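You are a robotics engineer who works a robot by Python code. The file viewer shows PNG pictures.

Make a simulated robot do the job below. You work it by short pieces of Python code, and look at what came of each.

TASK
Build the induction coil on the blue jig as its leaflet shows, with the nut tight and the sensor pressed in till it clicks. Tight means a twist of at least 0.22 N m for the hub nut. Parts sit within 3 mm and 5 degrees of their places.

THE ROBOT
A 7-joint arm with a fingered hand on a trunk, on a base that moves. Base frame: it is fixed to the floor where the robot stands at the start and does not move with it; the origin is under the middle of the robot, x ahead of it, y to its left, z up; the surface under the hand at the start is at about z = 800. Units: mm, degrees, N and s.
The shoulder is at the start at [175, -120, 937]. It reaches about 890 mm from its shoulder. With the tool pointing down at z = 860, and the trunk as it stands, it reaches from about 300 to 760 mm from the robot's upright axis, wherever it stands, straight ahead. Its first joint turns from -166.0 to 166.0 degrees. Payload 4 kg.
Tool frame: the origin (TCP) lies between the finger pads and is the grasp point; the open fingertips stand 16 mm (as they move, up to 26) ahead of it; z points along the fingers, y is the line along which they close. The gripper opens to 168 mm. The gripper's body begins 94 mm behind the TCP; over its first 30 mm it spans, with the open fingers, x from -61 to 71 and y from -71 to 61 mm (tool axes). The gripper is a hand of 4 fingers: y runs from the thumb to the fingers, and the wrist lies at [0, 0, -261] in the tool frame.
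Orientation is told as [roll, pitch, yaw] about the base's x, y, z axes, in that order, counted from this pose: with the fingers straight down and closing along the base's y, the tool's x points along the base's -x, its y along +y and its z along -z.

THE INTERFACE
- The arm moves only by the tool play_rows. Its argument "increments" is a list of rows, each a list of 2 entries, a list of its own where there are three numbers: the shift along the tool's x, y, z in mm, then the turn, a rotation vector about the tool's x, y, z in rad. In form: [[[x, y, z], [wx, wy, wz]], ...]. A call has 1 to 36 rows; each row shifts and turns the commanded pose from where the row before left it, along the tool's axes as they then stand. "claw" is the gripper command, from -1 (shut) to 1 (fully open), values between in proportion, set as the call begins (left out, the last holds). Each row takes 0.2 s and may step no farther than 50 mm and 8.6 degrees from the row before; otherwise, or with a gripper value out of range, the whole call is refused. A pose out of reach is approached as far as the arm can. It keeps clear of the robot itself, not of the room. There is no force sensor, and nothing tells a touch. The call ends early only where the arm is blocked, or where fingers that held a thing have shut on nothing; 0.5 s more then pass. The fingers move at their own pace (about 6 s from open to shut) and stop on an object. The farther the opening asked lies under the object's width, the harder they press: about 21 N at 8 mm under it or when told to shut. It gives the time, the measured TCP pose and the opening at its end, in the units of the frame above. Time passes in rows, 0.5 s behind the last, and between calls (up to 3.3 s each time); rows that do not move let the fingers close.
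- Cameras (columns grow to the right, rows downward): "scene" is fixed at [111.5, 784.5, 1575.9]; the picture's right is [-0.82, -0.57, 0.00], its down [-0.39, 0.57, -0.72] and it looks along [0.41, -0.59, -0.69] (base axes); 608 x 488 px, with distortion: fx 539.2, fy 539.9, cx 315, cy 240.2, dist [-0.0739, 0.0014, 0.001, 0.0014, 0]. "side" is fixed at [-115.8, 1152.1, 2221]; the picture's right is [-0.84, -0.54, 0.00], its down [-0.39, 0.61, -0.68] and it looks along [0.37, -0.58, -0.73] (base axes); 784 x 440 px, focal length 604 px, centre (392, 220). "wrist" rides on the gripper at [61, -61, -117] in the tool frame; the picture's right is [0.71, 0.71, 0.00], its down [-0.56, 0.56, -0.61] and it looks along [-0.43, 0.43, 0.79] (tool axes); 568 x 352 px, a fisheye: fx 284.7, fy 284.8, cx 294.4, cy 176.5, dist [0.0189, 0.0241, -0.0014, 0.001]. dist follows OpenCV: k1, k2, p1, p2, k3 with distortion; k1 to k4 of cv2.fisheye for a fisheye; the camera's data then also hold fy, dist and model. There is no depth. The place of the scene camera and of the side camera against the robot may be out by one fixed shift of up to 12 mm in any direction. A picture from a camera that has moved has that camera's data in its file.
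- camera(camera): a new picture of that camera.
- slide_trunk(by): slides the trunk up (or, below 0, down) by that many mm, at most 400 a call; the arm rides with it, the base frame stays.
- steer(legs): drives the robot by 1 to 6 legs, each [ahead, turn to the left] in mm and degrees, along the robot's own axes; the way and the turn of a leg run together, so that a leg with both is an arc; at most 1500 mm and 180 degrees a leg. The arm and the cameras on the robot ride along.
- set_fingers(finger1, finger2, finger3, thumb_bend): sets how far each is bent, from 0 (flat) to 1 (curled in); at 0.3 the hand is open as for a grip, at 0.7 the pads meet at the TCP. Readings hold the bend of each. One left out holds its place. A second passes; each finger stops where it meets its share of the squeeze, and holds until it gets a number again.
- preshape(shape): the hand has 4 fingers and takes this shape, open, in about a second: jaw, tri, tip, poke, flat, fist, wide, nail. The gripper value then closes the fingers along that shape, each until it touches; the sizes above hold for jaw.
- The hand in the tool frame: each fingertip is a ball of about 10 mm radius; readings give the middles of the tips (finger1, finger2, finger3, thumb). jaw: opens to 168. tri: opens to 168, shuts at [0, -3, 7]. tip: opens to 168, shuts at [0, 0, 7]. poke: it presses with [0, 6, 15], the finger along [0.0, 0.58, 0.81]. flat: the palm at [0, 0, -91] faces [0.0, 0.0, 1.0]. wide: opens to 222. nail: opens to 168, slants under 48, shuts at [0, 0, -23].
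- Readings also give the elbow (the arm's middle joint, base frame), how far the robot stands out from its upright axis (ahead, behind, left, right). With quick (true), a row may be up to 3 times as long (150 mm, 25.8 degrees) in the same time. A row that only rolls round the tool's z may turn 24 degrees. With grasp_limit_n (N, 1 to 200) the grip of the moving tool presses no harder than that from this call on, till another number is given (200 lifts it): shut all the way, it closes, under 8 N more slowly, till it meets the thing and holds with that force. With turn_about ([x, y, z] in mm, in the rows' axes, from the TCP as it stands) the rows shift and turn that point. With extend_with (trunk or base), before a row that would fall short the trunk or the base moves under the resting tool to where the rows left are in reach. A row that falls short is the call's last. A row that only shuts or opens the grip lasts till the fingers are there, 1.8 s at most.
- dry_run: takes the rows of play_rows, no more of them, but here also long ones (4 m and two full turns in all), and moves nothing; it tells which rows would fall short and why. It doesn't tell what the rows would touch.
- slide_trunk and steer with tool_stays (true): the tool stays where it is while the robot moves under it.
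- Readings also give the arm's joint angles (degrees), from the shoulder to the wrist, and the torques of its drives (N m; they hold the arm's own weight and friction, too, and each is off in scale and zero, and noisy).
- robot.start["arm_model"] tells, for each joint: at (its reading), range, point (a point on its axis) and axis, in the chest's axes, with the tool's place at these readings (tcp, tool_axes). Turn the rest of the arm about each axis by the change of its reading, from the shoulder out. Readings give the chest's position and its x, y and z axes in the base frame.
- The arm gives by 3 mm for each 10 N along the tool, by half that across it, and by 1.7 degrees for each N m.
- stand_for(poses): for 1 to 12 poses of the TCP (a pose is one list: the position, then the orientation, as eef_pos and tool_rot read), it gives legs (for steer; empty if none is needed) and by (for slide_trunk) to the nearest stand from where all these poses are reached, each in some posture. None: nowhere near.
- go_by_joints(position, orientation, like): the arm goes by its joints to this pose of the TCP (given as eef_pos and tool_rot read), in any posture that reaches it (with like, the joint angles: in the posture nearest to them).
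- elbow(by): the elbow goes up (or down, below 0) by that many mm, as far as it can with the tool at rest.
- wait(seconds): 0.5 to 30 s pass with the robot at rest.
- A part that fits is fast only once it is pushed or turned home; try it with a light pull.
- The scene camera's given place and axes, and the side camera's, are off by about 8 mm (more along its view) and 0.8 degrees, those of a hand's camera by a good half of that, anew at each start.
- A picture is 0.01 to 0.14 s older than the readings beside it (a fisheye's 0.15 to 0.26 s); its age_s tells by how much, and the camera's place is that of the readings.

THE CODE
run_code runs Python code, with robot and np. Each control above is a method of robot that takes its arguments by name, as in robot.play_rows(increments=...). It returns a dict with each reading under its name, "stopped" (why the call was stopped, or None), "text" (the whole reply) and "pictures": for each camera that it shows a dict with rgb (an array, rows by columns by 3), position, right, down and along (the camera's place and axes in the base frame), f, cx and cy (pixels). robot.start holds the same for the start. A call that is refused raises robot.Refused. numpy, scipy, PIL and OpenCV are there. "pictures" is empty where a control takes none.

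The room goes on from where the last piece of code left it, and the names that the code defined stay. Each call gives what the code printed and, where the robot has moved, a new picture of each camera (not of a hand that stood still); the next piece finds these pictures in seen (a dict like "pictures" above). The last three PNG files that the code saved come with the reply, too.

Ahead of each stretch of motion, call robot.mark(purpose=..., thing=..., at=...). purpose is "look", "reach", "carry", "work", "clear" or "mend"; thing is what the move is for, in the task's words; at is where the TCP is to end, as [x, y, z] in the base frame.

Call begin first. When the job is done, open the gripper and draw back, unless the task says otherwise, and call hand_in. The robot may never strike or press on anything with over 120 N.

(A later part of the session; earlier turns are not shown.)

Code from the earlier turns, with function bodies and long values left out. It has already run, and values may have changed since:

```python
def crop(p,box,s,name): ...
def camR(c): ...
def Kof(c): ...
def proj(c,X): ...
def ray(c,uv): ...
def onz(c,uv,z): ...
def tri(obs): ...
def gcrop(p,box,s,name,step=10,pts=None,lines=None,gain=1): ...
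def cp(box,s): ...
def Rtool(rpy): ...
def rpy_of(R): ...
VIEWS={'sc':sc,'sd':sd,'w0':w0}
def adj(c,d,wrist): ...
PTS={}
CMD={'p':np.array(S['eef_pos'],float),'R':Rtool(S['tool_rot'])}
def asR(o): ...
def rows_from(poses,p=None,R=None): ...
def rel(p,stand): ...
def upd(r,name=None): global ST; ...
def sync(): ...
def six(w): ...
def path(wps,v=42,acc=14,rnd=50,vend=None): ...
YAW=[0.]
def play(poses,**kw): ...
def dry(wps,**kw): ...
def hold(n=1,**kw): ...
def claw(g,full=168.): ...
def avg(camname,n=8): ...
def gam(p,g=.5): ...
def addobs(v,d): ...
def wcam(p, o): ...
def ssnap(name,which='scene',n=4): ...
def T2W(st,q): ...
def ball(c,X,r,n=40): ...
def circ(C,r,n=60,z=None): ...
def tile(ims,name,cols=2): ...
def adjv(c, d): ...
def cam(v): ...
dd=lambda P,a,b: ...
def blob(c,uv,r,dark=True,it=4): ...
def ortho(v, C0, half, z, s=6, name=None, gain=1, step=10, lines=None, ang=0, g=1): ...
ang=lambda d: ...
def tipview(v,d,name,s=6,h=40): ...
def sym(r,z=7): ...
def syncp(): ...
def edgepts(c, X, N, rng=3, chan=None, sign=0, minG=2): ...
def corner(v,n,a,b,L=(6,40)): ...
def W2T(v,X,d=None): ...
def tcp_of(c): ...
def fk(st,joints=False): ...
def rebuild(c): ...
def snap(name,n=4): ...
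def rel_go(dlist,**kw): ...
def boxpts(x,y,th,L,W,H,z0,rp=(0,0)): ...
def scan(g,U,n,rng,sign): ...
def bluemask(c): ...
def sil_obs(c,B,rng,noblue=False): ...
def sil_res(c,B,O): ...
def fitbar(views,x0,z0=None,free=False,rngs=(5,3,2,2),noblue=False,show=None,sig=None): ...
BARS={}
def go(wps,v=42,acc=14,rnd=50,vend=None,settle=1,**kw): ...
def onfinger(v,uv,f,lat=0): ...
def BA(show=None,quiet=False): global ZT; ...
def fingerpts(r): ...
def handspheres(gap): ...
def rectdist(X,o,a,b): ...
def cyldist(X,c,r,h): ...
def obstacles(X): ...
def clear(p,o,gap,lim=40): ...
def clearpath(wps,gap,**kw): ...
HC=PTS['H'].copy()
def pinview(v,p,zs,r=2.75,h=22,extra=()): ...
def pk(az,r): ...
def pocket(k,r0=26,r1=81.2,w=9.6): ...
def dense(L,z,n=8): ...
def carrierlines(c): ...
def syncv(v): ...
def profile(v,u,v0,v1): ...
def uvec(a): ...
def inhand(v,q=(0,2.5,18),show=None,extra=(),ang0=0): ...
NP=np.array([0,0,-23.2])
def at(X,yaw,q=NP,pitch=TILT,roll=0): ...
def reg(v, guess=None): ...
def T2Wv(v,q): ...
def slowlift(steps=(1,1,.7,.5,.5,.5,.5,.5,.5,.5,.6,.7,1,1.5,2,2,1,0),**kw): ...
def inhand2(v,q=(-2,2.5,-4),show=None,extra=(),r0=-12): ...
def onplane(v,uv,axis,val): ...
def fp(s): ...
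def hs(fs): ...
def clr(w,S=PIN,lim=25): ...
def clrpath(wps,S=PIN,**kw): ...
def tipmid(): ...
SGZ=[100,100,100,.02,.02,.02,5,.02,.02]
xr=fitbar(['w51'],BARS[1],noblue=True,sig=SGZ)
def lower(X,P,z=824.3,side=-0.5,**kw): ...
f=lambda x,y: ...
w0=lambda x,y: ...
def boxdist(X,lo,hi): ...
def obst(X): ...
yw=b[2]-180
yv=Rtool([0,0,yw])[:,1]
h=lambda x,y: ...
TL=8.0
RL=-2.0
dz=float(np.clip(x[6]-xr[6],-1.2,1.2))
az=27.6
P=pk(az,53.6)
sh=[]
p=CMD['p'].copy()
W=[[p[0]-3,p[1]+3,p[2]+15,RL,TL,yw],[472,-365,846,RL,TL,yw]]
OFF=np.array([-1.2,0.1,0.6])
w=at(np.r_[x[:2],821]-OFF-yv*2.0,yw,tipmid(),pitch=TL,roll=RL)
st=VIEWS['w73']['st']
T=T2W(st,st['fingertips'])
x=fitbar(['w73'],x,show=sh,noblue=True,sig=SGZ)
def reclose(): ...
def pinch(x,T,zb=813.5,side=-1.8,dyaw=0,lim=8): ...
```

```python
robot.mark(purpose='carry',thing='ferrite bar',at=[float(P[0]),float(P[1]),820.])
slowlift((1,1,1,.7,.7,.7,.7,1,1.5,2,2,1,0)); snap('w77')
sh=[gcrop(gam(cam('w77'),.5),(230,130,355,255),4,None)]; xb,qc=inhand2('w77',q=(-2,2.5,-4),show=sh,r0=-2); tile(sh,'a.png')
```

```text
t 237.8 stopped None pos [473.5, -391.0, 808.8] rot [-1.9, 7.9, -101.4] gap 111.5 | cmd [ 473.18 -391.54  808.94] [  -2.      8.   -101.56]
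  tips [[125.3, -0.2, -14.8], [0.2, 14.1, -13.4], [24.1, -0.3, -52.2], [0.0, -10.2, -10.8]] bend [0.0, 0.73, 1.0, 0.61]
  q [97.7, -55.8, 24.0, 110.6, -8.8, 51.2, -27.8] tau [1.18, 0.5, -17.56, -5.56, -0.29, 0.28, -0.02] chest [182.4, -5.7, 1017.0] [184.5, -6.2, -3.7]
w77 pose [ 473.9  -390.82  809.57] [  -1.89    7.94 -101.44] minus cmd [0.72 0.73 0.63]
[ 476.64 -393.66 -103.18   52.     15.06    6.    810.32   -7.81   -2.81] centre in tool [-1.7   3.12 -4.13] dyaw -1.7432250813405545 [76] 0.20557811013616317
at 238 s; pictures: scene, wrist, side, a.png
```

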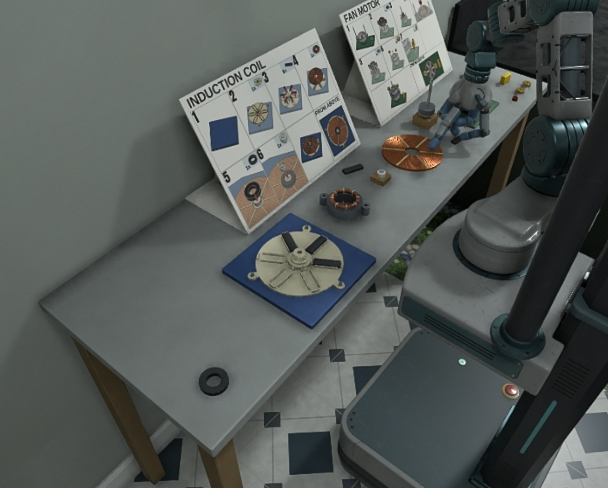

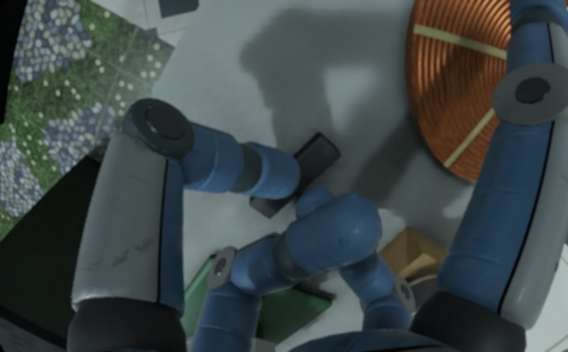

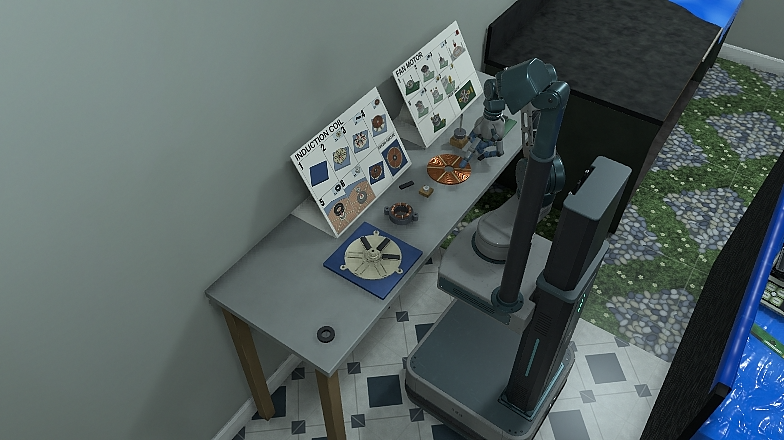

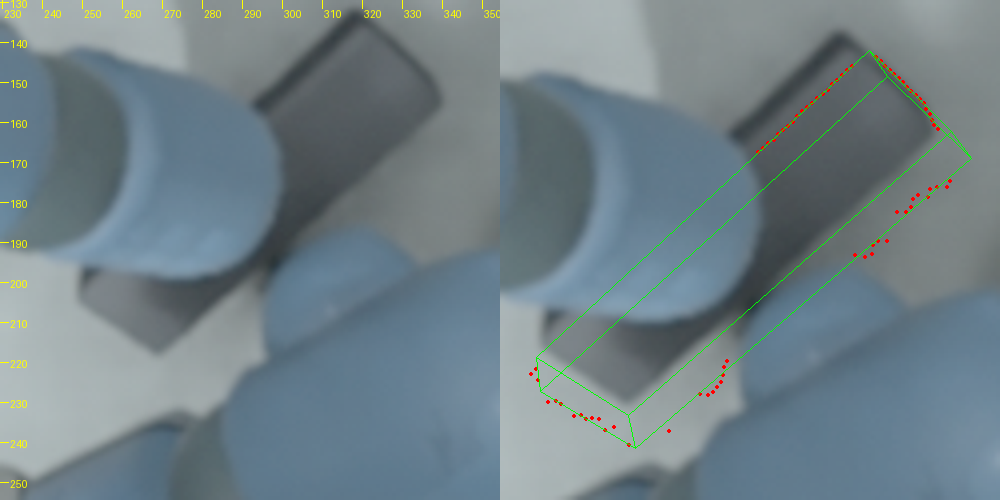

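```python
sh=[]; x=fitbar(['w77'],x,show=sh,noblue=True,rngs=(4,3,2,2)); b=BARS[5]=x.copy()
p=CMD['p'].copy(); RL=-1.0
robot.mark(purpose='mend',thing='ferrite bar',at=[472.,-365.,846.])
go([[p[0]-3,p[1]+3,p[2]+12,RL,TL,yw],[472,-365,846,RL,TL,yw]],v=18,acc=7,rnd=10,settle=0)
hold(1,claw=claw(13),grasp_limit_n=200)
upd(robot.set_fingers(finger3=1.0,finger1=0.0))
upd(robot.wait(seconds=2.8))
OFF=np.array([-0.6,0.5,0.6])
w=at(np.r_[x[:2],822]-OFF-yv*0.8,yw,tipmid(),pitch=TL,roll=RL); print(clrpath([w]))
robot.mark(purpose='mend',thing='ferrite bar',at=[float(v) for v in w[:3]])
go([[w[0]-2,w[1]+1,w[2]+22,*w[3:]],w],v=10,acc=4,vend=3,rnd=15)
snap('w78'); st=VIEWS['w78']['st']; T=T2W(st,st['fingertips']); print(T,(T[1]+T[3])/2)
x=fitbar(['w78'],x,show=sh,noblue=True,sig=SGZ); tile(sh,'a.png')
```

```text
['w77'] [ 476.3  -395.26   78.33   52.23   15.07    6.02  800.77    0.      0.  ] n [119] med 0.10593019446078691
t 239.2 stopped None pos [471.5, -364.6, 846.6] rot [-0.7, 8.1, -101.3] gap 111.5 | cmd [ 472. -365.  846.] [  -1.      8.   -101.56]
  tips [[125.3, -0.2, -14.8], [0.2, 14.1, -13.4], [24.1, -0.3, -52.2], [0.0, -10.2, -10.8]] bend [0.0, 0.73, 1.0, 0.61]
  q [98.0, -57.8, 15.3, 114.6, -11.1, 54.5, -23.9] tau [1.0, 0.66, -14.84, -5.45, -0.37, 0.04, 0.05] chest [182.2, -5.5, 1017.0] [184.5, -6.2, -3.7]
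t 240.3 stopped None pos [471.7, -365.0, 846.2] rot [-0.7, 8.2, -101.3] gap 12.5 | cmd [ 472. -365.  846.] [  -1.      8.   -101.56]
  tips [[123.6, 0.4, -13.5], [-0.6, 16.3, -23.6], [-121.7, 0.3, -10.9], [0.1, -16.0, -22.8]] bend [0.05, 0.75, 0.06, 0.53]
  q [97.9, -57.7, 15.4, 114.6, -11.2, 54.6, -23.9] tau [1.36, 0.31, -15.15, -5.64, -0.28, 0.09, 0.0] chest [182.4, -5.6, 1017.0] [184.5, -6.2, -3.7]
t 241.6 stopped None pos [471.7, -365.0, 846.2] rot [-0.7, 8.2, -101.3] gap 112.3 | cmd [ 472. -365.  846.] [  -1.      8.   -101.56]
  tips [[125.5, 0.1, -14.8], [-0.6, 16.3, -23.6], [-88.1, 0.2, 9.7], [0.1, -16.0, -22.8]] bend [0.0, 0.75, 0.32, 0.53]
  q [97.9, -57.7, 15.4, 114.6, -11.2, 54.6, -23.9] tau [1.35, 0.44, -15.31, -5.63, -0.27, 0.12, 0.01] chest [182.4, -5.6, 1017.0] [184.5, -6.2, -3.7]
t 244.4 stopped None pos [471.7, -365.0, 846.2] rot [-0.7, 8.2, -101.3] gap 112.3 | cmd [ 472. -365.  846.] [  -1.      8.   -101.56]
  tips [[125.5, 0.1, -14.8], [-0.6, 16.3, -23.6], [12.2, 0.6, -7.5], [0.1, -16.0, -22.8]] bend [0.0, 0.75, 0.8, 0.53]
  q [97.9, -57.7, 15.4, 114.6, -11.2, 54.6, -23.9] tau [1.37, 0.18, -15.15, -5.4, -0.31, 0.14, 0.05] chest [182.4, -5.6, 1017.0] [184.5, -6.2, -3.7]
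{'rotor': (1.5, 1, -51, [476.0, -392.0, 798.0])}
t 246.9 stopped None pos [476.3, -392.4, 797.9] rot [-0.7, 8.2, -101.3] gap 112.3 | cmd [ 476.22 -392.33  798.43] [  -1.      8.   -101.56]
  tips [[125.5, 0.1, -14.8], [0.6, 17.2, -23.1], [22.9, -0.5, -26.6], [0.1, -16.0, -22.8]] bend [0.0, 0.74, 0.89, 0.53]
  q [96.9, -54.3, 24.9, 111.7, -9.4, 48.3, -28.4] tau [1.52, 0.16, -17.8, -5.05, -0.29, 0.19, 0.01] chest [182.4, -5.6, 1017.0] [184.5, -6.2, -3.7]
w78 pose [ 476.42 -392.71  798.45] [  -0.65    8.15 -101.31] minus cmd [ 0.21 -0.38  0.02]
[[ 500.64 -273.    830.89]
 [ 493.03 -398.74  821.2 ]
 [ 479.94 -374.14  828.03]
 [ 460.37 -392.72  821.21]] [ 476.7  -395.73  821.21]
['w78'] [ 476.2  -395.44   79.58   52.     15.05    6.    800.55   -0.     -0.  ] n [64] med 0.21876236526345227
at 247 s; pictures: scene, wrist, side, a.png
```

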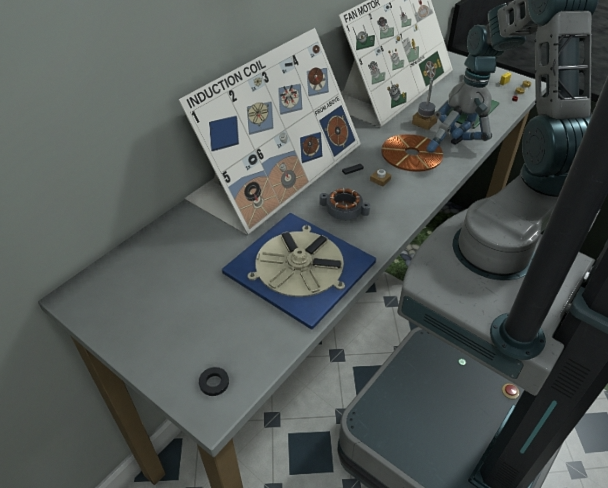

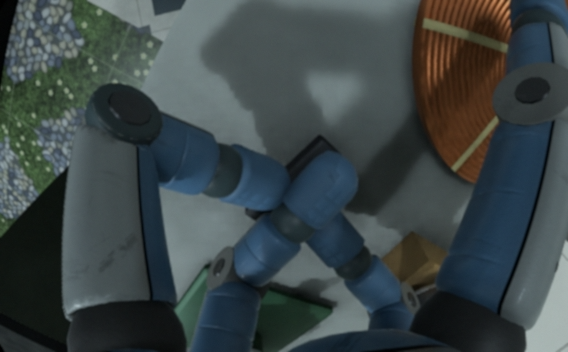

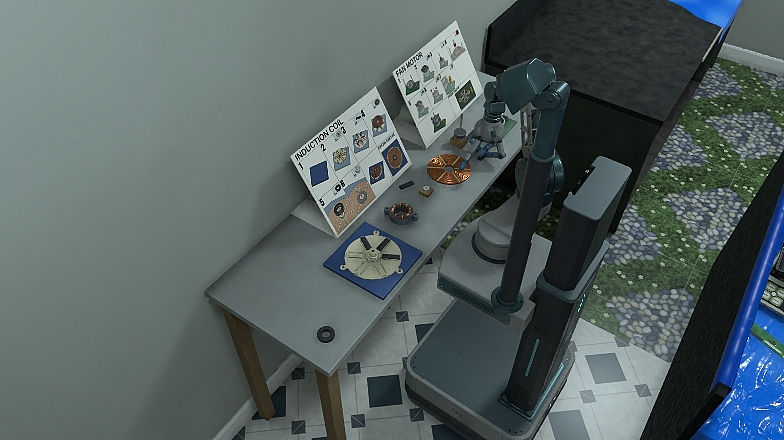

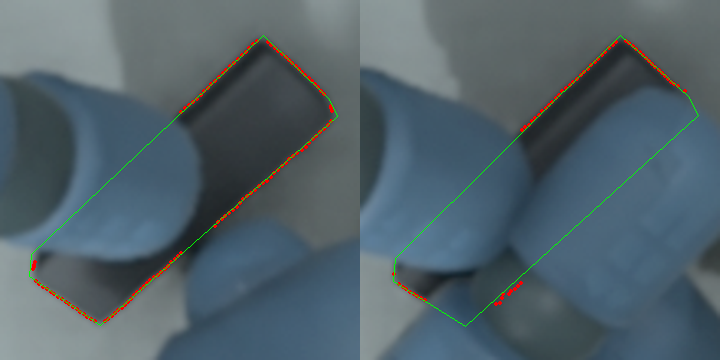

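```python
upd(robot.wait(seconds=1.2))
snap('w79'); st=VIEWS['w79']['st']; T=T2W(st,st['fingertips']); print(T,(T[1]+T[3])/2)
sh=[]; x=fitbar(['w79'],b,show=sh,noblue=True,sig=SGZ); tile(sh,'a.png')
```

```text
t 248.1 stopped None pos [476.2, -392.5, 797.9] rot [-0.7, 8.2, -101.3] gap 112.3 | cmd [ 476.22 -392.33  798.43] [  -1.      8.   -101.56]
  tips [[125.5, 0.1, -14.8], [-0.4, 16.3, -23.0], [24.3, -0.2, -41.6], [0.1, -16.0, -22.8]] bend [0.0, 0.74, 0.95, 0.53]
  q [96.9, -54.3, 24.9, 111.7, -9.4, 48.4, -28.4] tau [1.23, 0.23, -17.31, -5.08, -0.29, 0.18, 0.02] chest [182.4, -5.7, 1017.0] [184.5, -6.2, -3.7]
w79 pose [ 476.37 -392.77  798.45] [  -0.68    8.17 -101.31] minus cmd [ 0.15 -0.44  0.02]
[[ 500.59 -273.07  830.93]
 [ 491.91 -399.58  820.96]
 [ 480.22 -375.03  843.08]
 [ 460.33 -392.79  821.22]] [ 476.12 -396.18  821.09]
['w79'] [ 475.92 -395.58   78.26   52.     15.05    6.    800.22    0.     -0.  ] n [73] med 0.09743224864233149
at 248 s; pictures: scene, wrist, side, a.png
```

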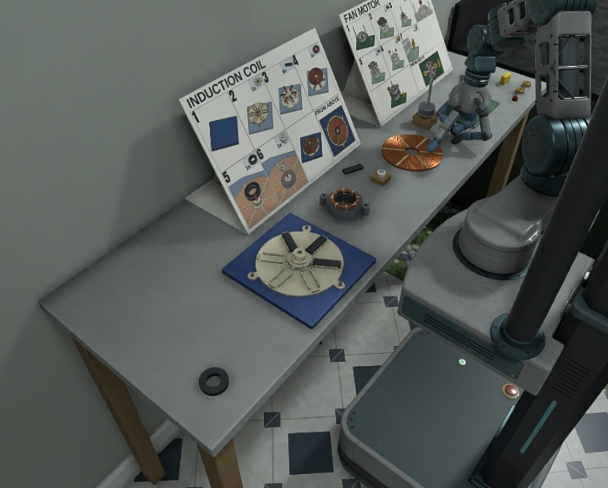

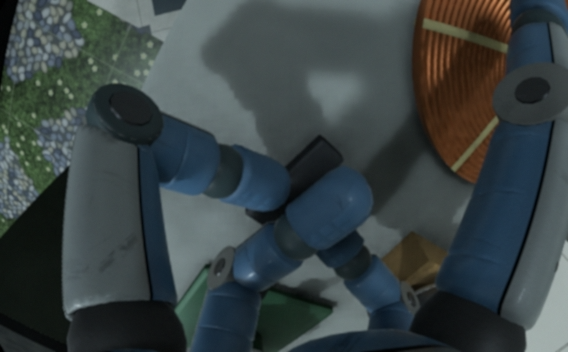

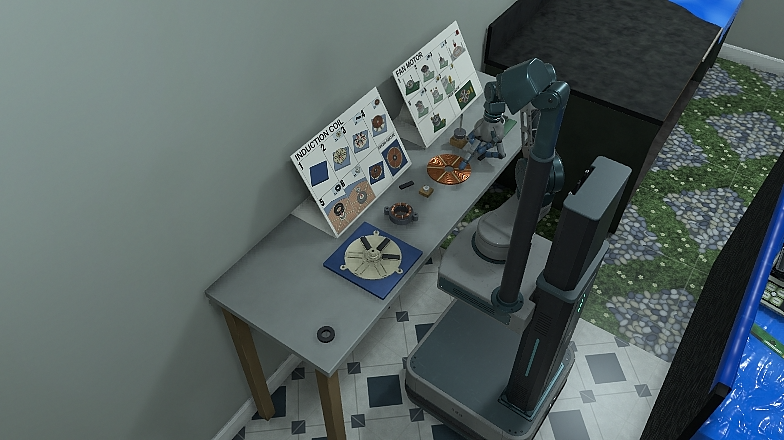

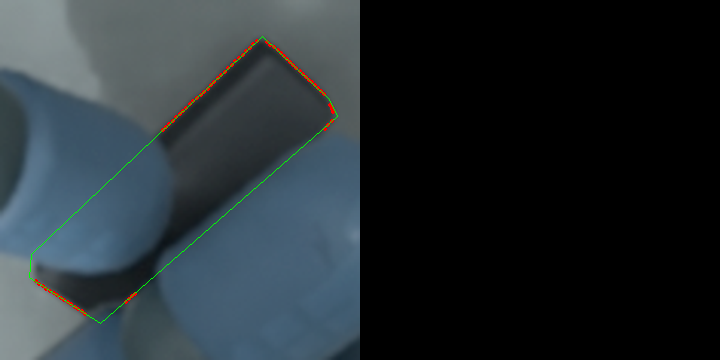

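```python
pinch(x,T,zb=812.0,side=-0.2,lim=9); snap('w80')
robot.mark(purpose='carry',thing='ferrite bar',at=[float(P[0]),float(P[1]),815.])
slowlift((1,1,1,.7,.7,.7,.7,1,1.5,2,2,1,0)); snap('w81')
sh=[gcrop(gam(cam(k),.5),(230,130,355,255),4,None) for k in ('w80','w81')]; xb,qc=inhand2('w81',q=(-2,1,-11),show=sh,r0=-2); tile(sh,'a.png',3)
```

```text
shift [-0.39  0.64 -9.09]
t 249.4 stopped None pos [474.5, -392.0, 788.8] rot [-0.7, 8.1, -101.2] gap 112.3 | cmd [ 475.83 -391.68  789.34] [  -1.      8.   -101.56]
  tips [[125.5, 0.1, -14.8], [-0.4, 16.3, -23.0], [24.0, 0.0, -48.0], [0.1, -16.0, -22.8]] bend [0.0, 0.75, 0.98, 0.53]
  q [96.9, -54.3, 26.0, 112.2, -9.1, 46.7, -28.7] tau [1.33, 0.45, -17.62, -4.94, -0.17, 0.28, 0.03] chest [182.4, -5.6, 1017.0] [184.5, -6.2, -3.7]
t 250.5 stopped None pos [473.2, -392.6, 793.0] rot [-0.7, 8.1, -101.5] gap 111.8 | cmd [ 475.83 -391.68  789.34] [  -1.      8.   -101.56]
  tips [[125.5, 0.1, -14.8], [0.2, 16.4, -19.0], [23.4, -0.8, -51.9], [-0.1, -10.7, -17.9]] bend [0.0, 0.74, 1.0, 0.58]
  q [97.0, -54.3, 25.5, 112.3, -9.1, 47.2, -28.7] tau [0.39, -0.3, -13.96, -4.39, -0.46, -1.14, -0.01] chest [182.4, -5.3, 1015.8] [184.5, -6.2, -3.7]
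w80 pose [ 473.35 -392.25  793.38] [  -0.7     8.04 -101.47] minus cmd [-2.48 -0.57  4.04]
t 253.2 stopped None pos [474.9, -393.5, 802.3] rot [-0.7, 8.2, -101.4] gap 111.7 | cmd [ 475.83 -391.68  802.64] [  -1.      8.   -101.56]
  tips [[125.5, 0.1, -14.8], [-0.1, 11.8, -18.8], [23.4, -0.8, -51.9], [-0.1, -11.1, -17.8]] bend [0.0, 0.75, 1.0, 0.59]
  q [96.8, -53.9, 24.1, 111.9, -9.5, 48.9, -28.5] tau [1.05, 0.22, -16.86, -5.5, -0.3, 0.16, 0.04] chest [182.0, -6.8, 1016.4] [184.5, -6.2, -3.7]
w81 pose [ 474.98 -392.79  802.45] [  -0.67    8.12 -101.39] minus cmd [-0.85 -1.11 -0.19]
[ 474.95 -394.28 -105.23   52.     15.05    6.    813.36   -3.4     0.69] centre in tool [  0.51   0.1  -13.98] dyaw -3.8420651789523674 [58] 0.23676593158411463
at 253 s; pictures: scene, wrist, side, a.png
```

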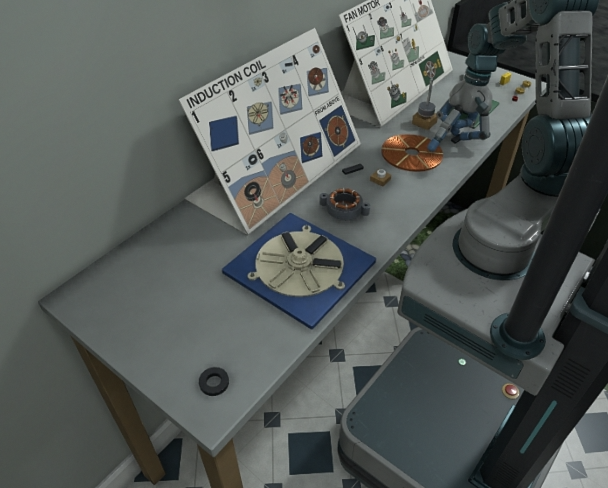

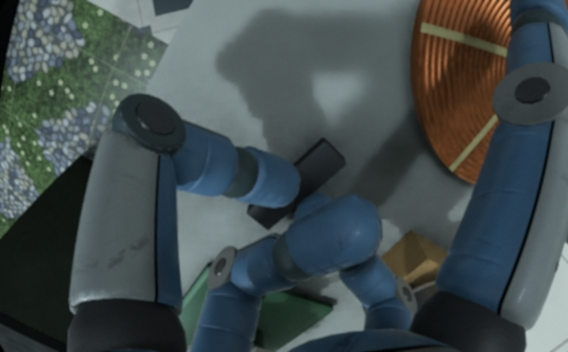

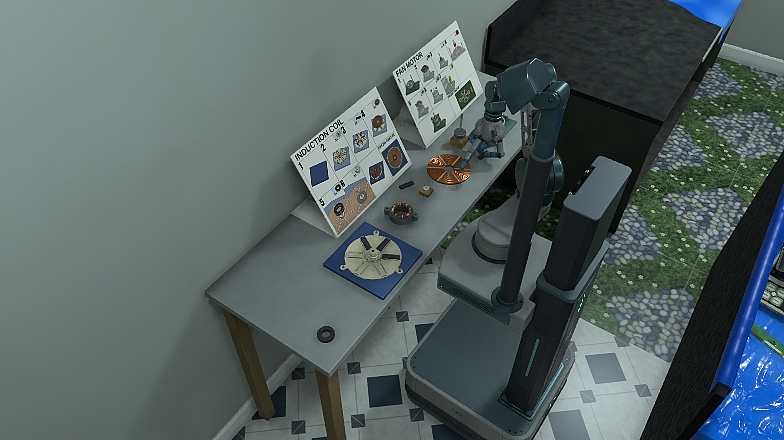

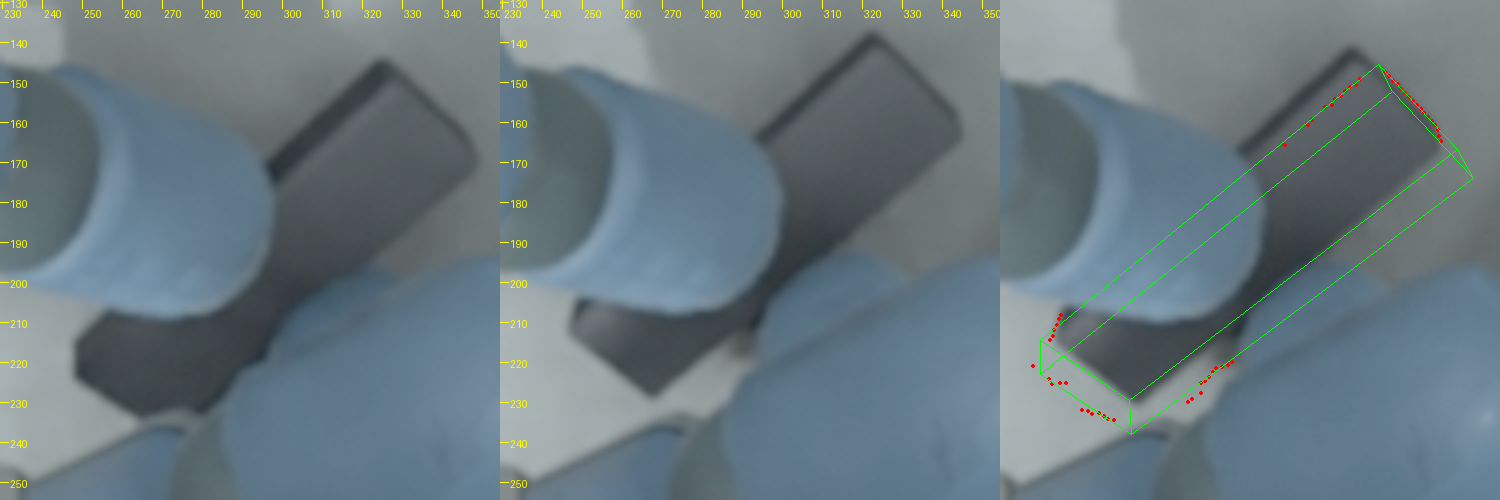

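```python
snap('w82'); ssnap('sc82')
sh=[]
for r0,zq in ((12,-3),(0,0)): xb,qc=inhand2('w82',q=(-1,1.5,zq),show=sh,r0=r0)
u=proj(cam('sc82'),[476,-395,806])[0].astype(int)
sh.append(gcrop(gam(cam('sc82'),.55),(u[0]-20,u[1]-25,u[0]+20,u[1]+15),12.5,None))
sh.append(gcrop(gam(cam('sc70'),.55),(u[0]-20,u[1]-25,u[0]+20,u[1]+15),12.5,None))
tile(sh,'a.png')
```

```text
w82 pose [ 474.98 -392.79  802.45] [  -0.67    8.12 -101.39] minus cmd [-0.85 -1.11 -0.19]
[ 476.14 -395.92 -102.49   52.     15.03    6.    804.41    6.66    0.34] centre in tool [-2.11  1.69 -5.33] dyaw -1.104371817637741 [117] 0.0994331882677201
[ 476.16 -395.93 -102.54   52.     15.03    6.    804.36    6.39    0.27] centre in tool [-2.12  1.72 -5.29] dyaw -1.1549868966645533 [117] 0.09854519515021357
at 253 s; pictures: a.png
```

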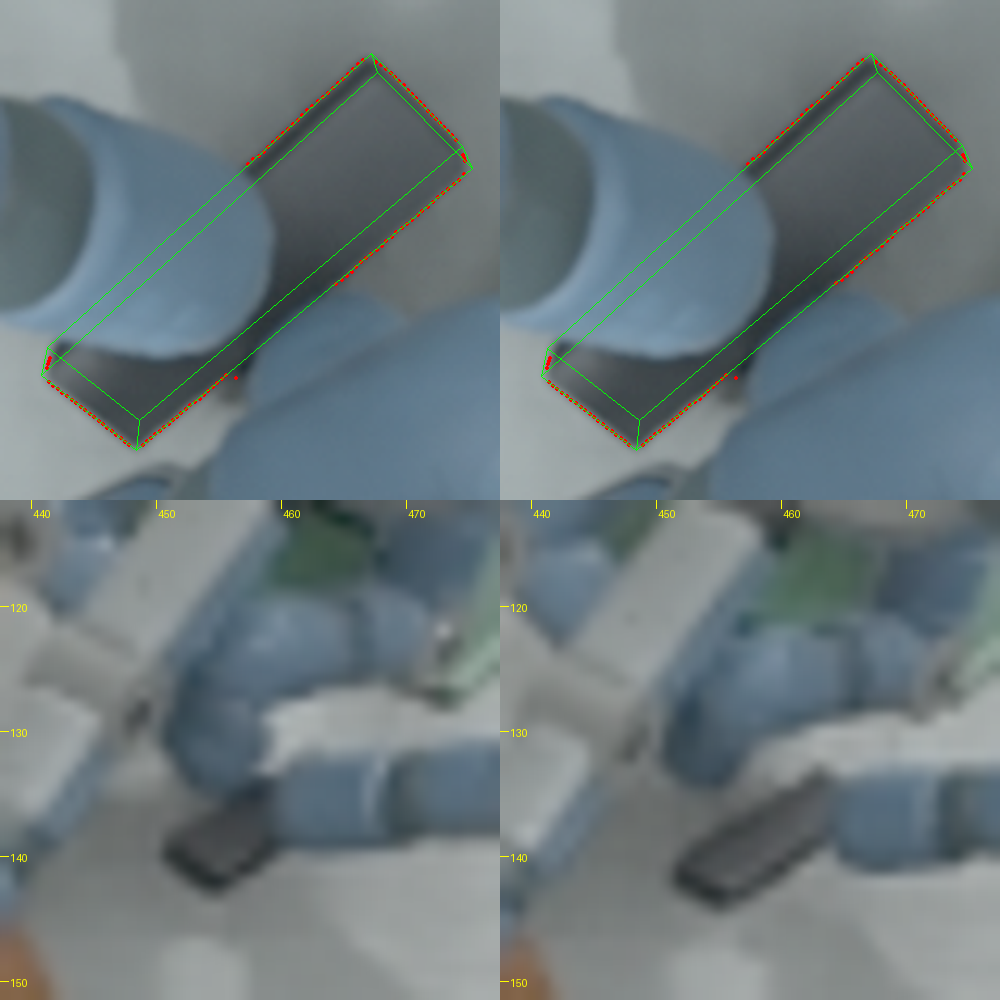

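```python
upd(robot.wait(seconds=1.0)); snap('w83')
sh=[]; xb,qc=inhand2('w83',q=(-2,1.7,-2.3),show=sh,r0=6); sh.append(gcrop(gam(cam('w83'),.5),(230,130,355,255),4,None)); tile(sh,'a.png')
```

```text
t 254.2 stopped None pos [474.9, -393.4, 802.2] rot [-0.7, 8.2, -101.4] gap 111.7 | cmd [ 475.83 -391.68  802.64] [  -1.      8.   -101.56]
  tips [[125.5, 0.1, -14.8], [-0.1, 11.8, -18.8], [23.4, -0.8, -51.9], [-0.1, -11.1, -17.8]] bend [0.0, 0.75, 1.0, 0.59]
  q [96.8, -53.9, 24.2, 111.9, -9.5, 48.8, -28.5] tau [1.09, 0.11, -17.19, -5.32, -0.3, 0.14, 0.04] chest [182.0, -6.8, 1016.4] [184.5, -6.2, -3.7]
w83 pose [ 474.98 -392.74  802.35] [  -0.67    8.12 -101.39] minus cmd [-0.85 -1.05 -0.29]
[ 476.1  -395.88 -102.37   52.     15.04    6.    804.24    5.41    0.5 ] centre in tool [-2.14  1.65 -5.27] dyaw -0.9778007461304554 [117] 0.0970122076521647
at 254 s; pictures: scene, wrist, side, a.png
```

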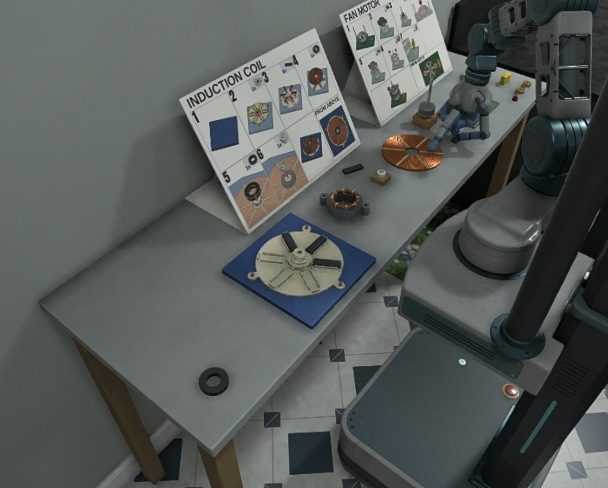

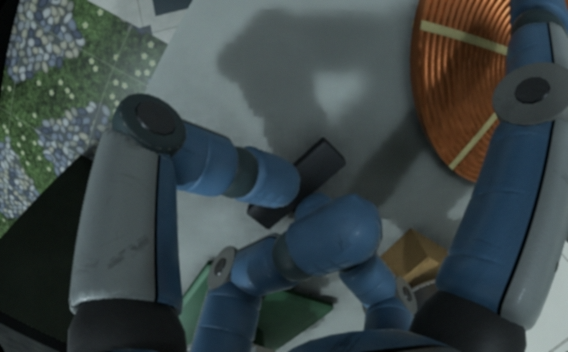

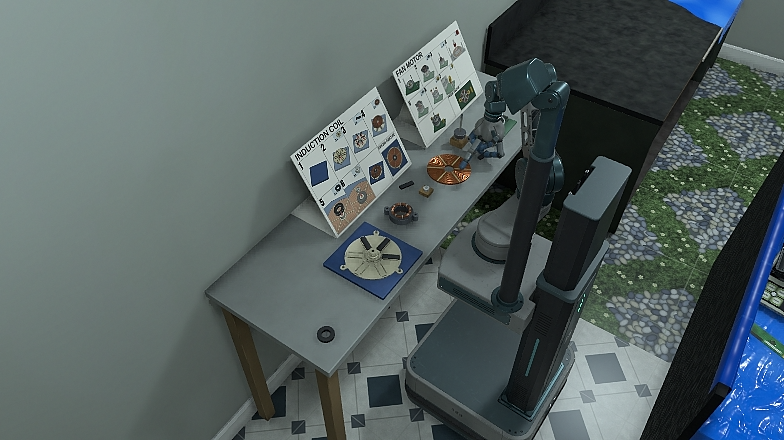

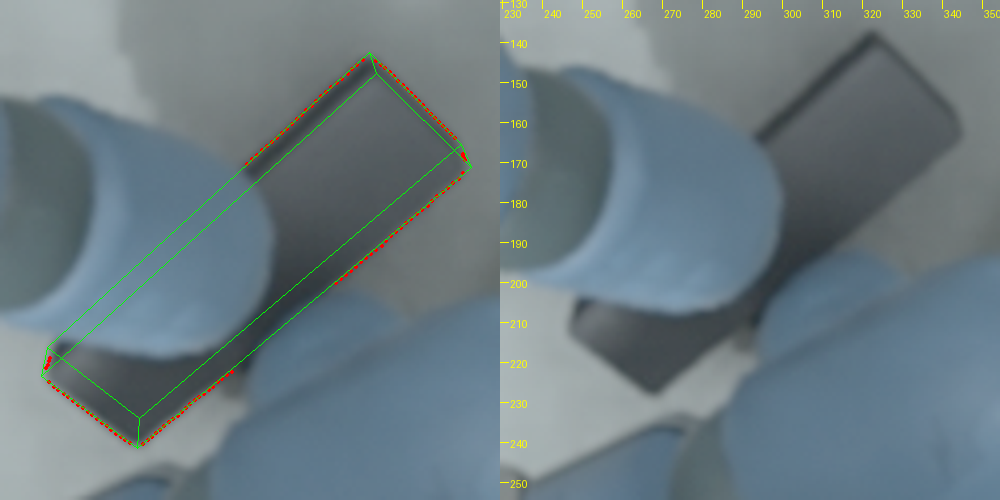

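```python
az=87.6; P=pk(az,53.6); yp=az-180+0.8; RP=-3.0; TP=6.0; OFF=np.array([-1.4,0.0,0.3])
robot.mark(purpose='carry',thing='ferrite bar',at=[float(P[0]),float(P[1]),819.])
W=[at([471,-392,838],yw,qc,TL,RL),at([472,-60,842],-96,qc,7,-2),at([492,215,848],yp,qc,TP,RP),at(np.r_[P,846]-OFF+[-6,-1,0],yp,qc,TP,RP),at(np.r_[P,830]-OFF,yp,qc,TP,RP)]
rn=[20,40,50,10]
print(clrpath(W,rnd=rn)); dry(W,rnd=rn)
go(W,v=24,acc=3.5,vend=2.6,rnd=rn,settle=0) if len(path(W,24,3.5,rn,2.6))<=36 else print('too long',len(path(W,24,3.5,rn,2.6)))
```

```text
{'rotor': (5.3, 1, -51, [474.0, -391.0, 812.0]), 'stator': (17.6, 1, -34, [476.0, 20.0, 839.0]), 'hub': (8.6, 2, -42, [546.0, 262.0, 825.0])}
21 every row is in reach
fingertips at the last pose, as now bent (base frame): [[551.0, 386.0, 853.0], [560.0, 260.0, 843.0], [550.0, 280.0, 879.0], [536.0, 261.0, 843.0]]
too long 38
at 254 s; pictures: scene, wrist, side
```

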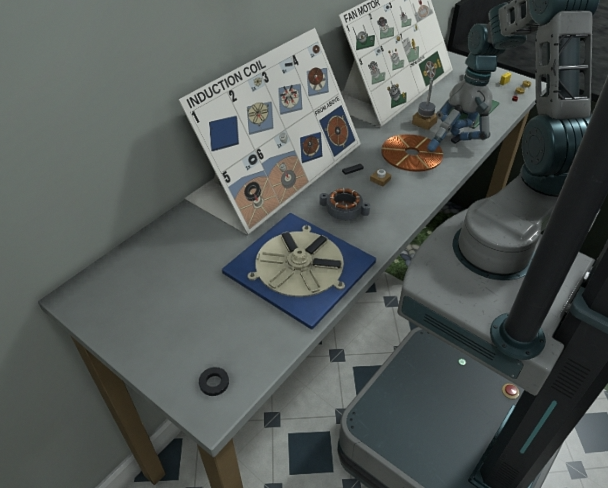

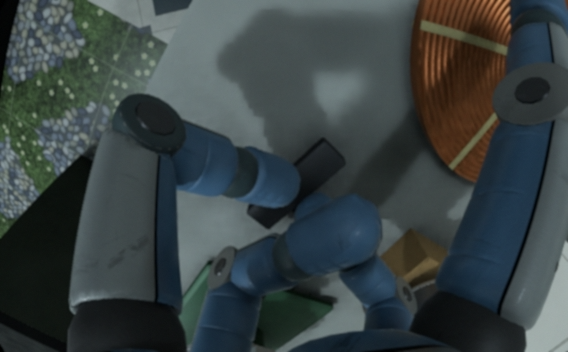

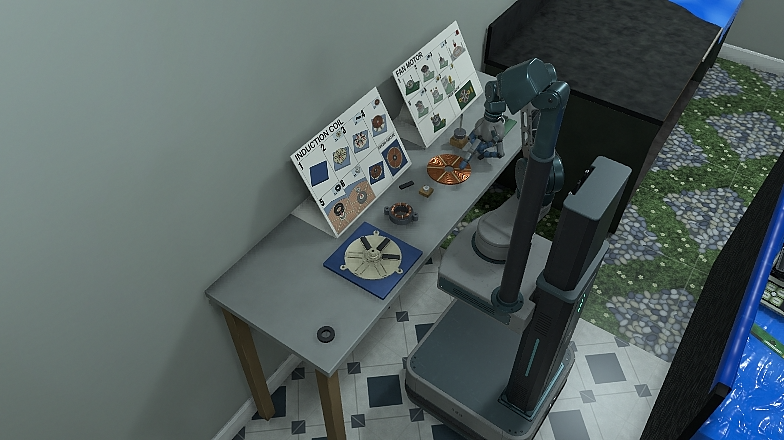

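```python
print(len(path(W,28,3.5,rn,2.6)))
go(W,v=28,acc=3.5,vend=2.6,rnd=rn,settle=1)
snap('w84'); X=T2Wv('w84',qc); print(X,P)
c=cam('w84')
def pocketlines(az):
    u=np.r_[uvec(az)[:2],0]; n=np.array([-u[1],u[0],0]); H0=np.r_[HC[:2],822]
    return [np.array([H0+u*r+n*s for r in np.linspace(26,81.2,6)]) for s in (-9.5,9.5)]+[np.array([H0+u*r+n*s for s in (-9.5,9.5)]) for r in (26,81.2)]
L=[proj(c,l) for a_ in (27.6,87.6,147.6) for l in pocketlines(a_)]+[proj(c,circ(HC,4.3)),proj(c,circ(PTS['p3'],2))]
gcrop(gam(c,.6),(160,60,460,320),4,'b.png',lines=L)
```

```text
35
t 261.7 stopped None pos [546.7, 262.7, 824.5] rot [-3.1, 6.0, -91.5] gap 111.7 | cmd [546.42 262.18 824.78] [ -3.    6.  -91.6]
  tips [[125.5, 0.1, -14.8], [-0.1, 11.8, -18.8], [23.4, -0.8, -51.9], [-0.1, -11.1, -17.8]] bend [0.0, 0.75, 1.0, 0.59]
  q [41.6, -104.9, 30.3, 96.2, -8.5, 49.3, 67.6] tau [1.08, 0.26, -20.54, -6.44, -0.2, -0.36, 0.01] chest [182.3, -6.2, 1017.3] [184.5, -6.2, -3.7]
w84 pose [547.01 262.35 825.17] [ -2.98   6.04 -91.55] minus cmd [0.59 0.17 0.39]
[[548.86 259.63 830.09]] [546.87 259.46]
at 262 s; pictures: scene, wrist, side, b.png
```

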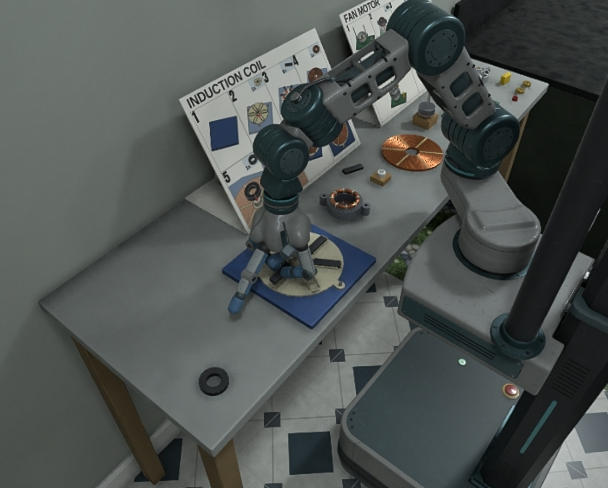

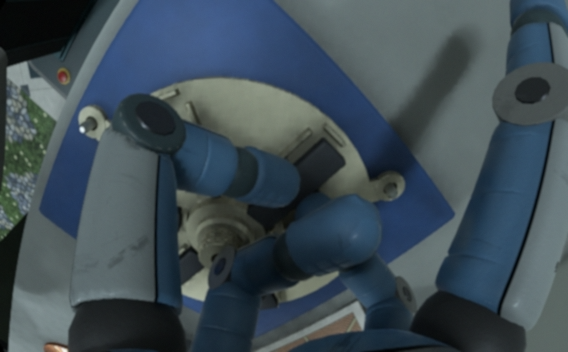

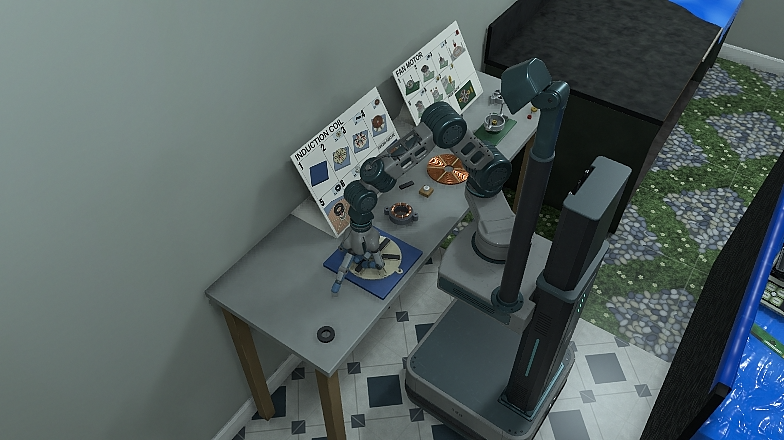

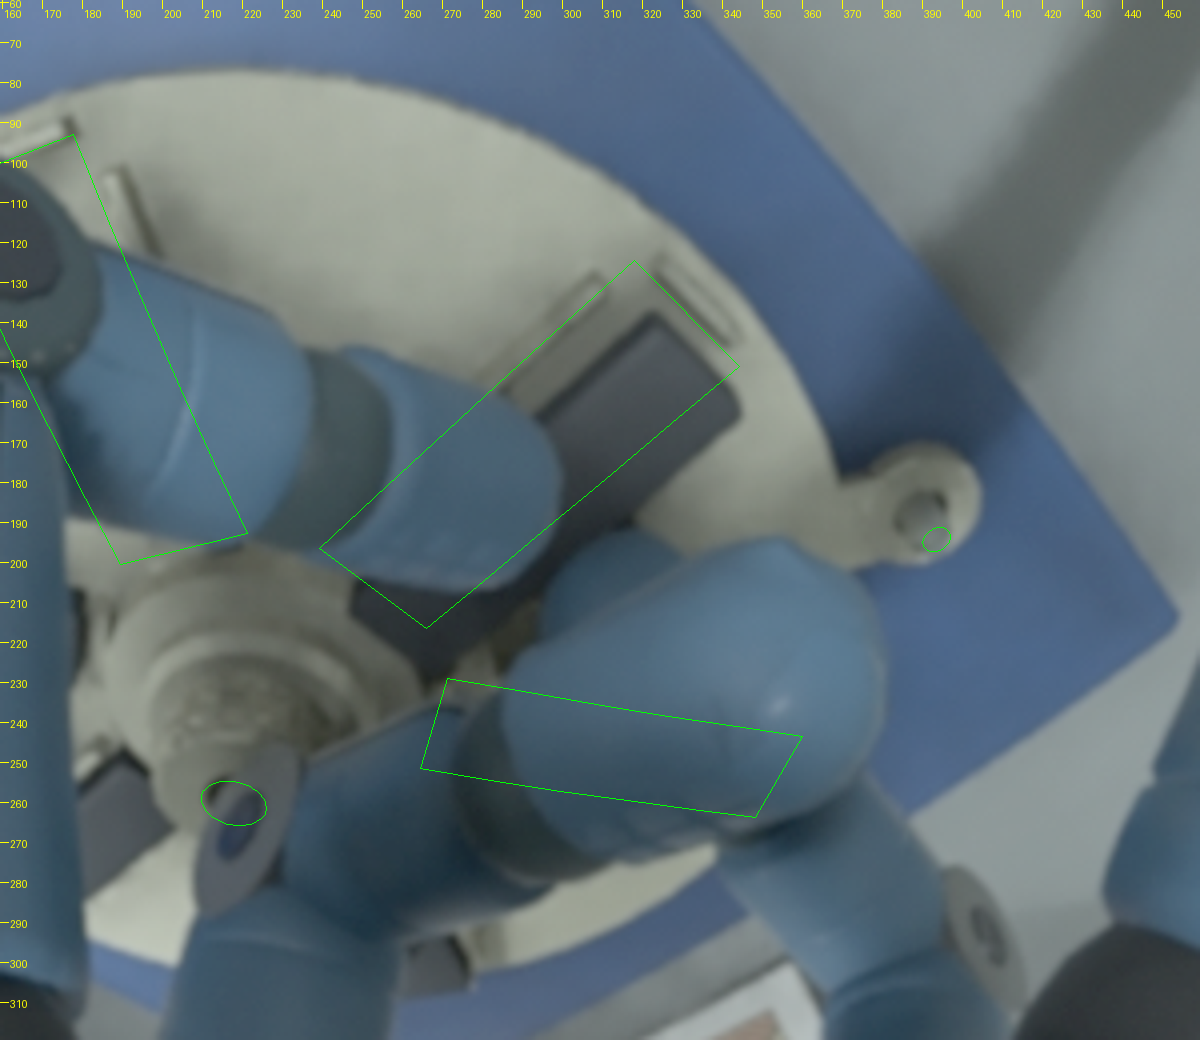

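```python
lower(X,P,z=825.2,side=0.4)
snap('w85'); X=T2Wv('w85',qc); print(X,P); c=cam('w85')
L=[proj(c,l) for a_ in (87.6,147.6) for l in pocketlines(a_)]+[proj(c,circ(HC,4.3))]
gcrop(gam(c,.6),(160,80,400,290),5,'b.png',lines=L)
```

```text
d [-1.59 -0.18 -4.89]
t 262.7 stopped None pos [545.8, 262.5, 820.5] rot [-3.1, 6.1, -91.5] gap 111.7 | cmd [544.83 262.   819.89] [ -3.    6.  -91.6]
  tips [[125.5, 0.1, -14.8], [-0.1, 11.8, -18.8], [23.4, -0.8, -51.9], [-0.1, -11.1, -17.8]] bend [0.0, 0.75, 1.0, 0.59]
  q [41.7, -105.2, 30.6, 96.7, -8.3, 48.5, 67.5] tau [1.18, 0.09, -20.82, -6.15, -0.24, -0.26, 0.0] chest [182.3, -6.3, 1017.3] [184.5, -6.2, -3.7]
w85 pose [545.86 262.17 821.21] [ -2.95   6.02 -91.54] minus cmd [1.03 0.18 1.33]
[[547.71 259.46 826.14]] [546.87 259.46]
at 263 s; pictures: scene, wrist, side, b.png
```

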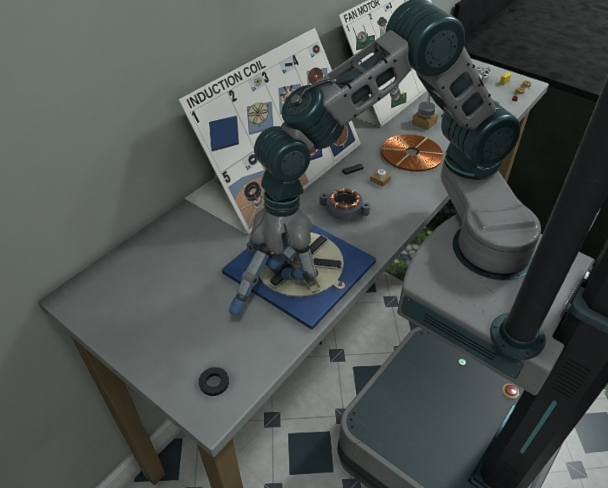

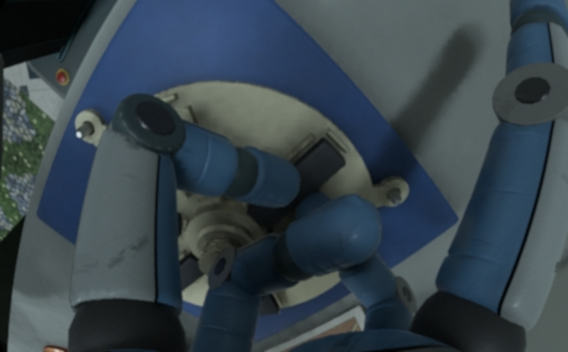

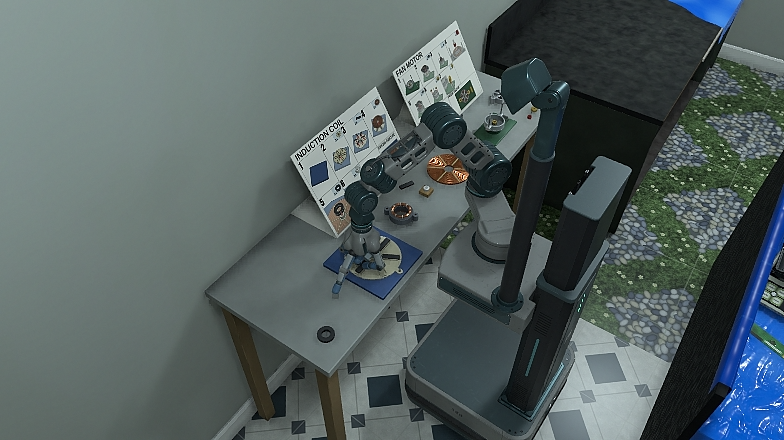

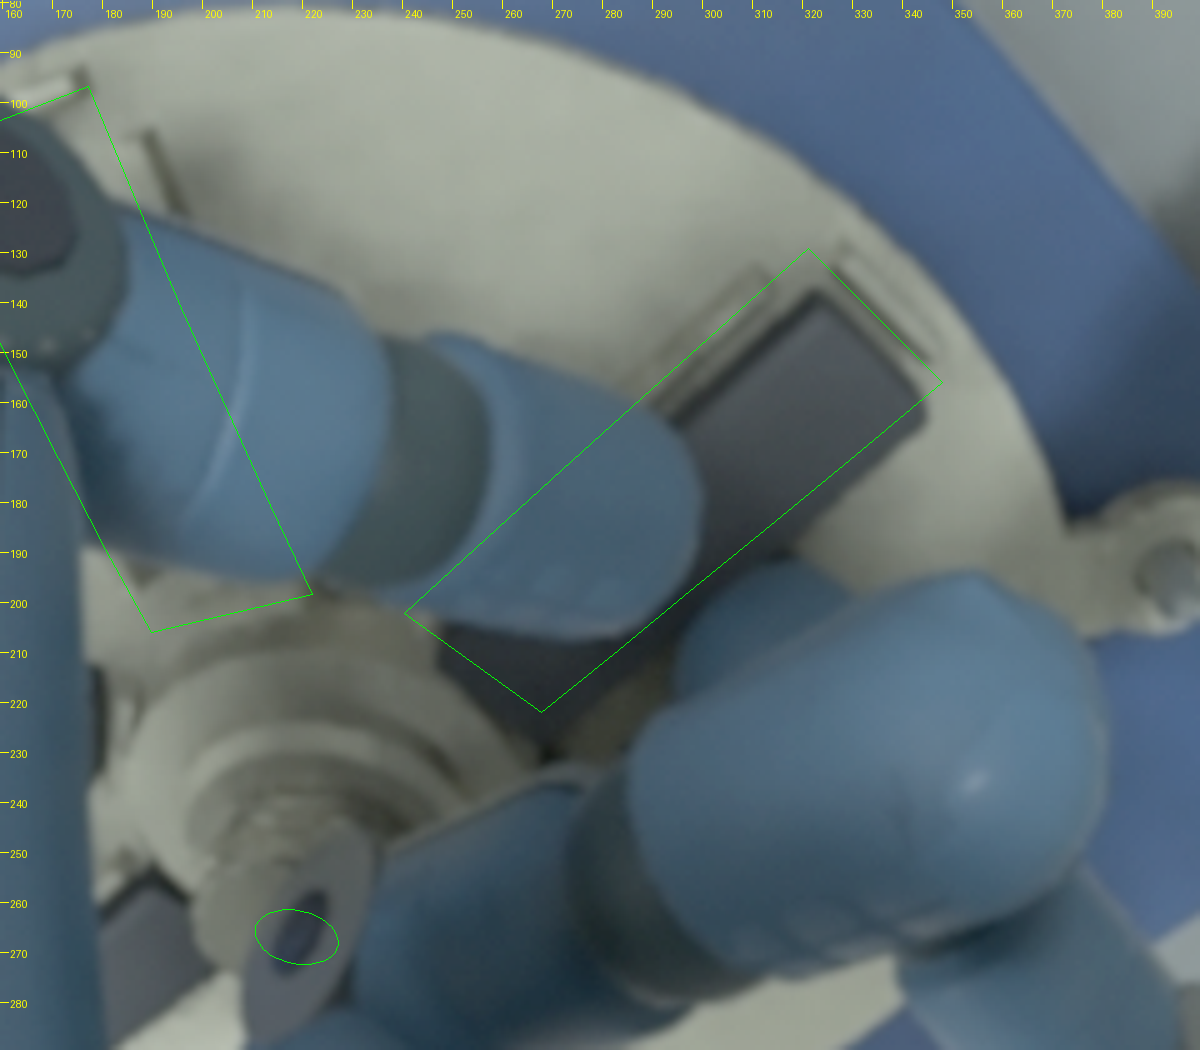

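```python
rel_go([[-0.7,0,-1.2,0],[-0.7,0,-3.0,0]],v=2,acc=1.5,rnd=1,settle=0)
robot.mark(purpose='clear',thing='ferrite bar',at=[545.,255.,890.])
upd(robot.set_fingers(finger2=0.5,thumb_bend=0.45))
snap('w86'); c=cam('w86'); sh=[]; xx=fitbar(['w86'],[*P,87.6],z0=817,noblue=True,show=sh,rngs=(3,2,2)); print(P)
L=[proj(c,l) for a_ in (87.6,147.6) for l in pocketlines(a_)]
gcrop(gam(c,.6),(160,80,400,290),5,'b.png',lines=L)
```

```text
t 263.4 stopped None pos [545.0, 261.9, 819.7] rot [-3.0, 6.1, -91.5] gap 111.7 | cmd [544.13 262.   816.89] [ -3.    6.  -91.6]
  tips [[125.5, 0.1, -14.8], [-0.1, 11.8, -18.8], [23.4, -0.8, -51.9], [-0.1, -11.1, -17.8]] bend [0.0, 0.75, 1.0, 0.59]
  q [41.7, -105.3, 30.8, 96.9, -8.3, 48.0, 67.5] tau [1.25, 0.01, -19.84, -5.4, -0.22, 0.13, 0.02] chest [182.2, -6.2, 1017.3] [184.5, -6.2, -3.7]
t 264.7 stopped None pos [545.9, 261.7, 821.2] rot [-3.1, 6.2, -91.7] gap 114.8 | cmd [544.13 262.   816.89] [ -3.    6.  -91.6]
  tips [[125.5, 0.1, -14.8], [0.4, 25.0, -13.1], [23.4, -0.8, -51.9], [0.5, -29.3, -6.8]] bend [0.0, 0.68, 1.0, 0.52]
  q [41.7, -105.1, 30.6, 96.7, -8.6, 48.4, 67.5] tau [0.59, -0.03, -16.14, -4.11, -0.55, 0.1, 0.05] chest [182.2, -6.5, 1017.4] [184.6, -6.2, -3.7]
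w86 pose [546.1  262.58 821.19] [ -3.05   6.19 -91.59] minus cmd [1.97 0.58 4.3 ]
['w86'] [549.05 259.32  87.95  52.95  15.85   6.05 817.    -0.     0.  ] n [166] med 0.1982687124382009
[546.87 259.46]
at 265 s; pictures: scene, wrist, side, b.png
```

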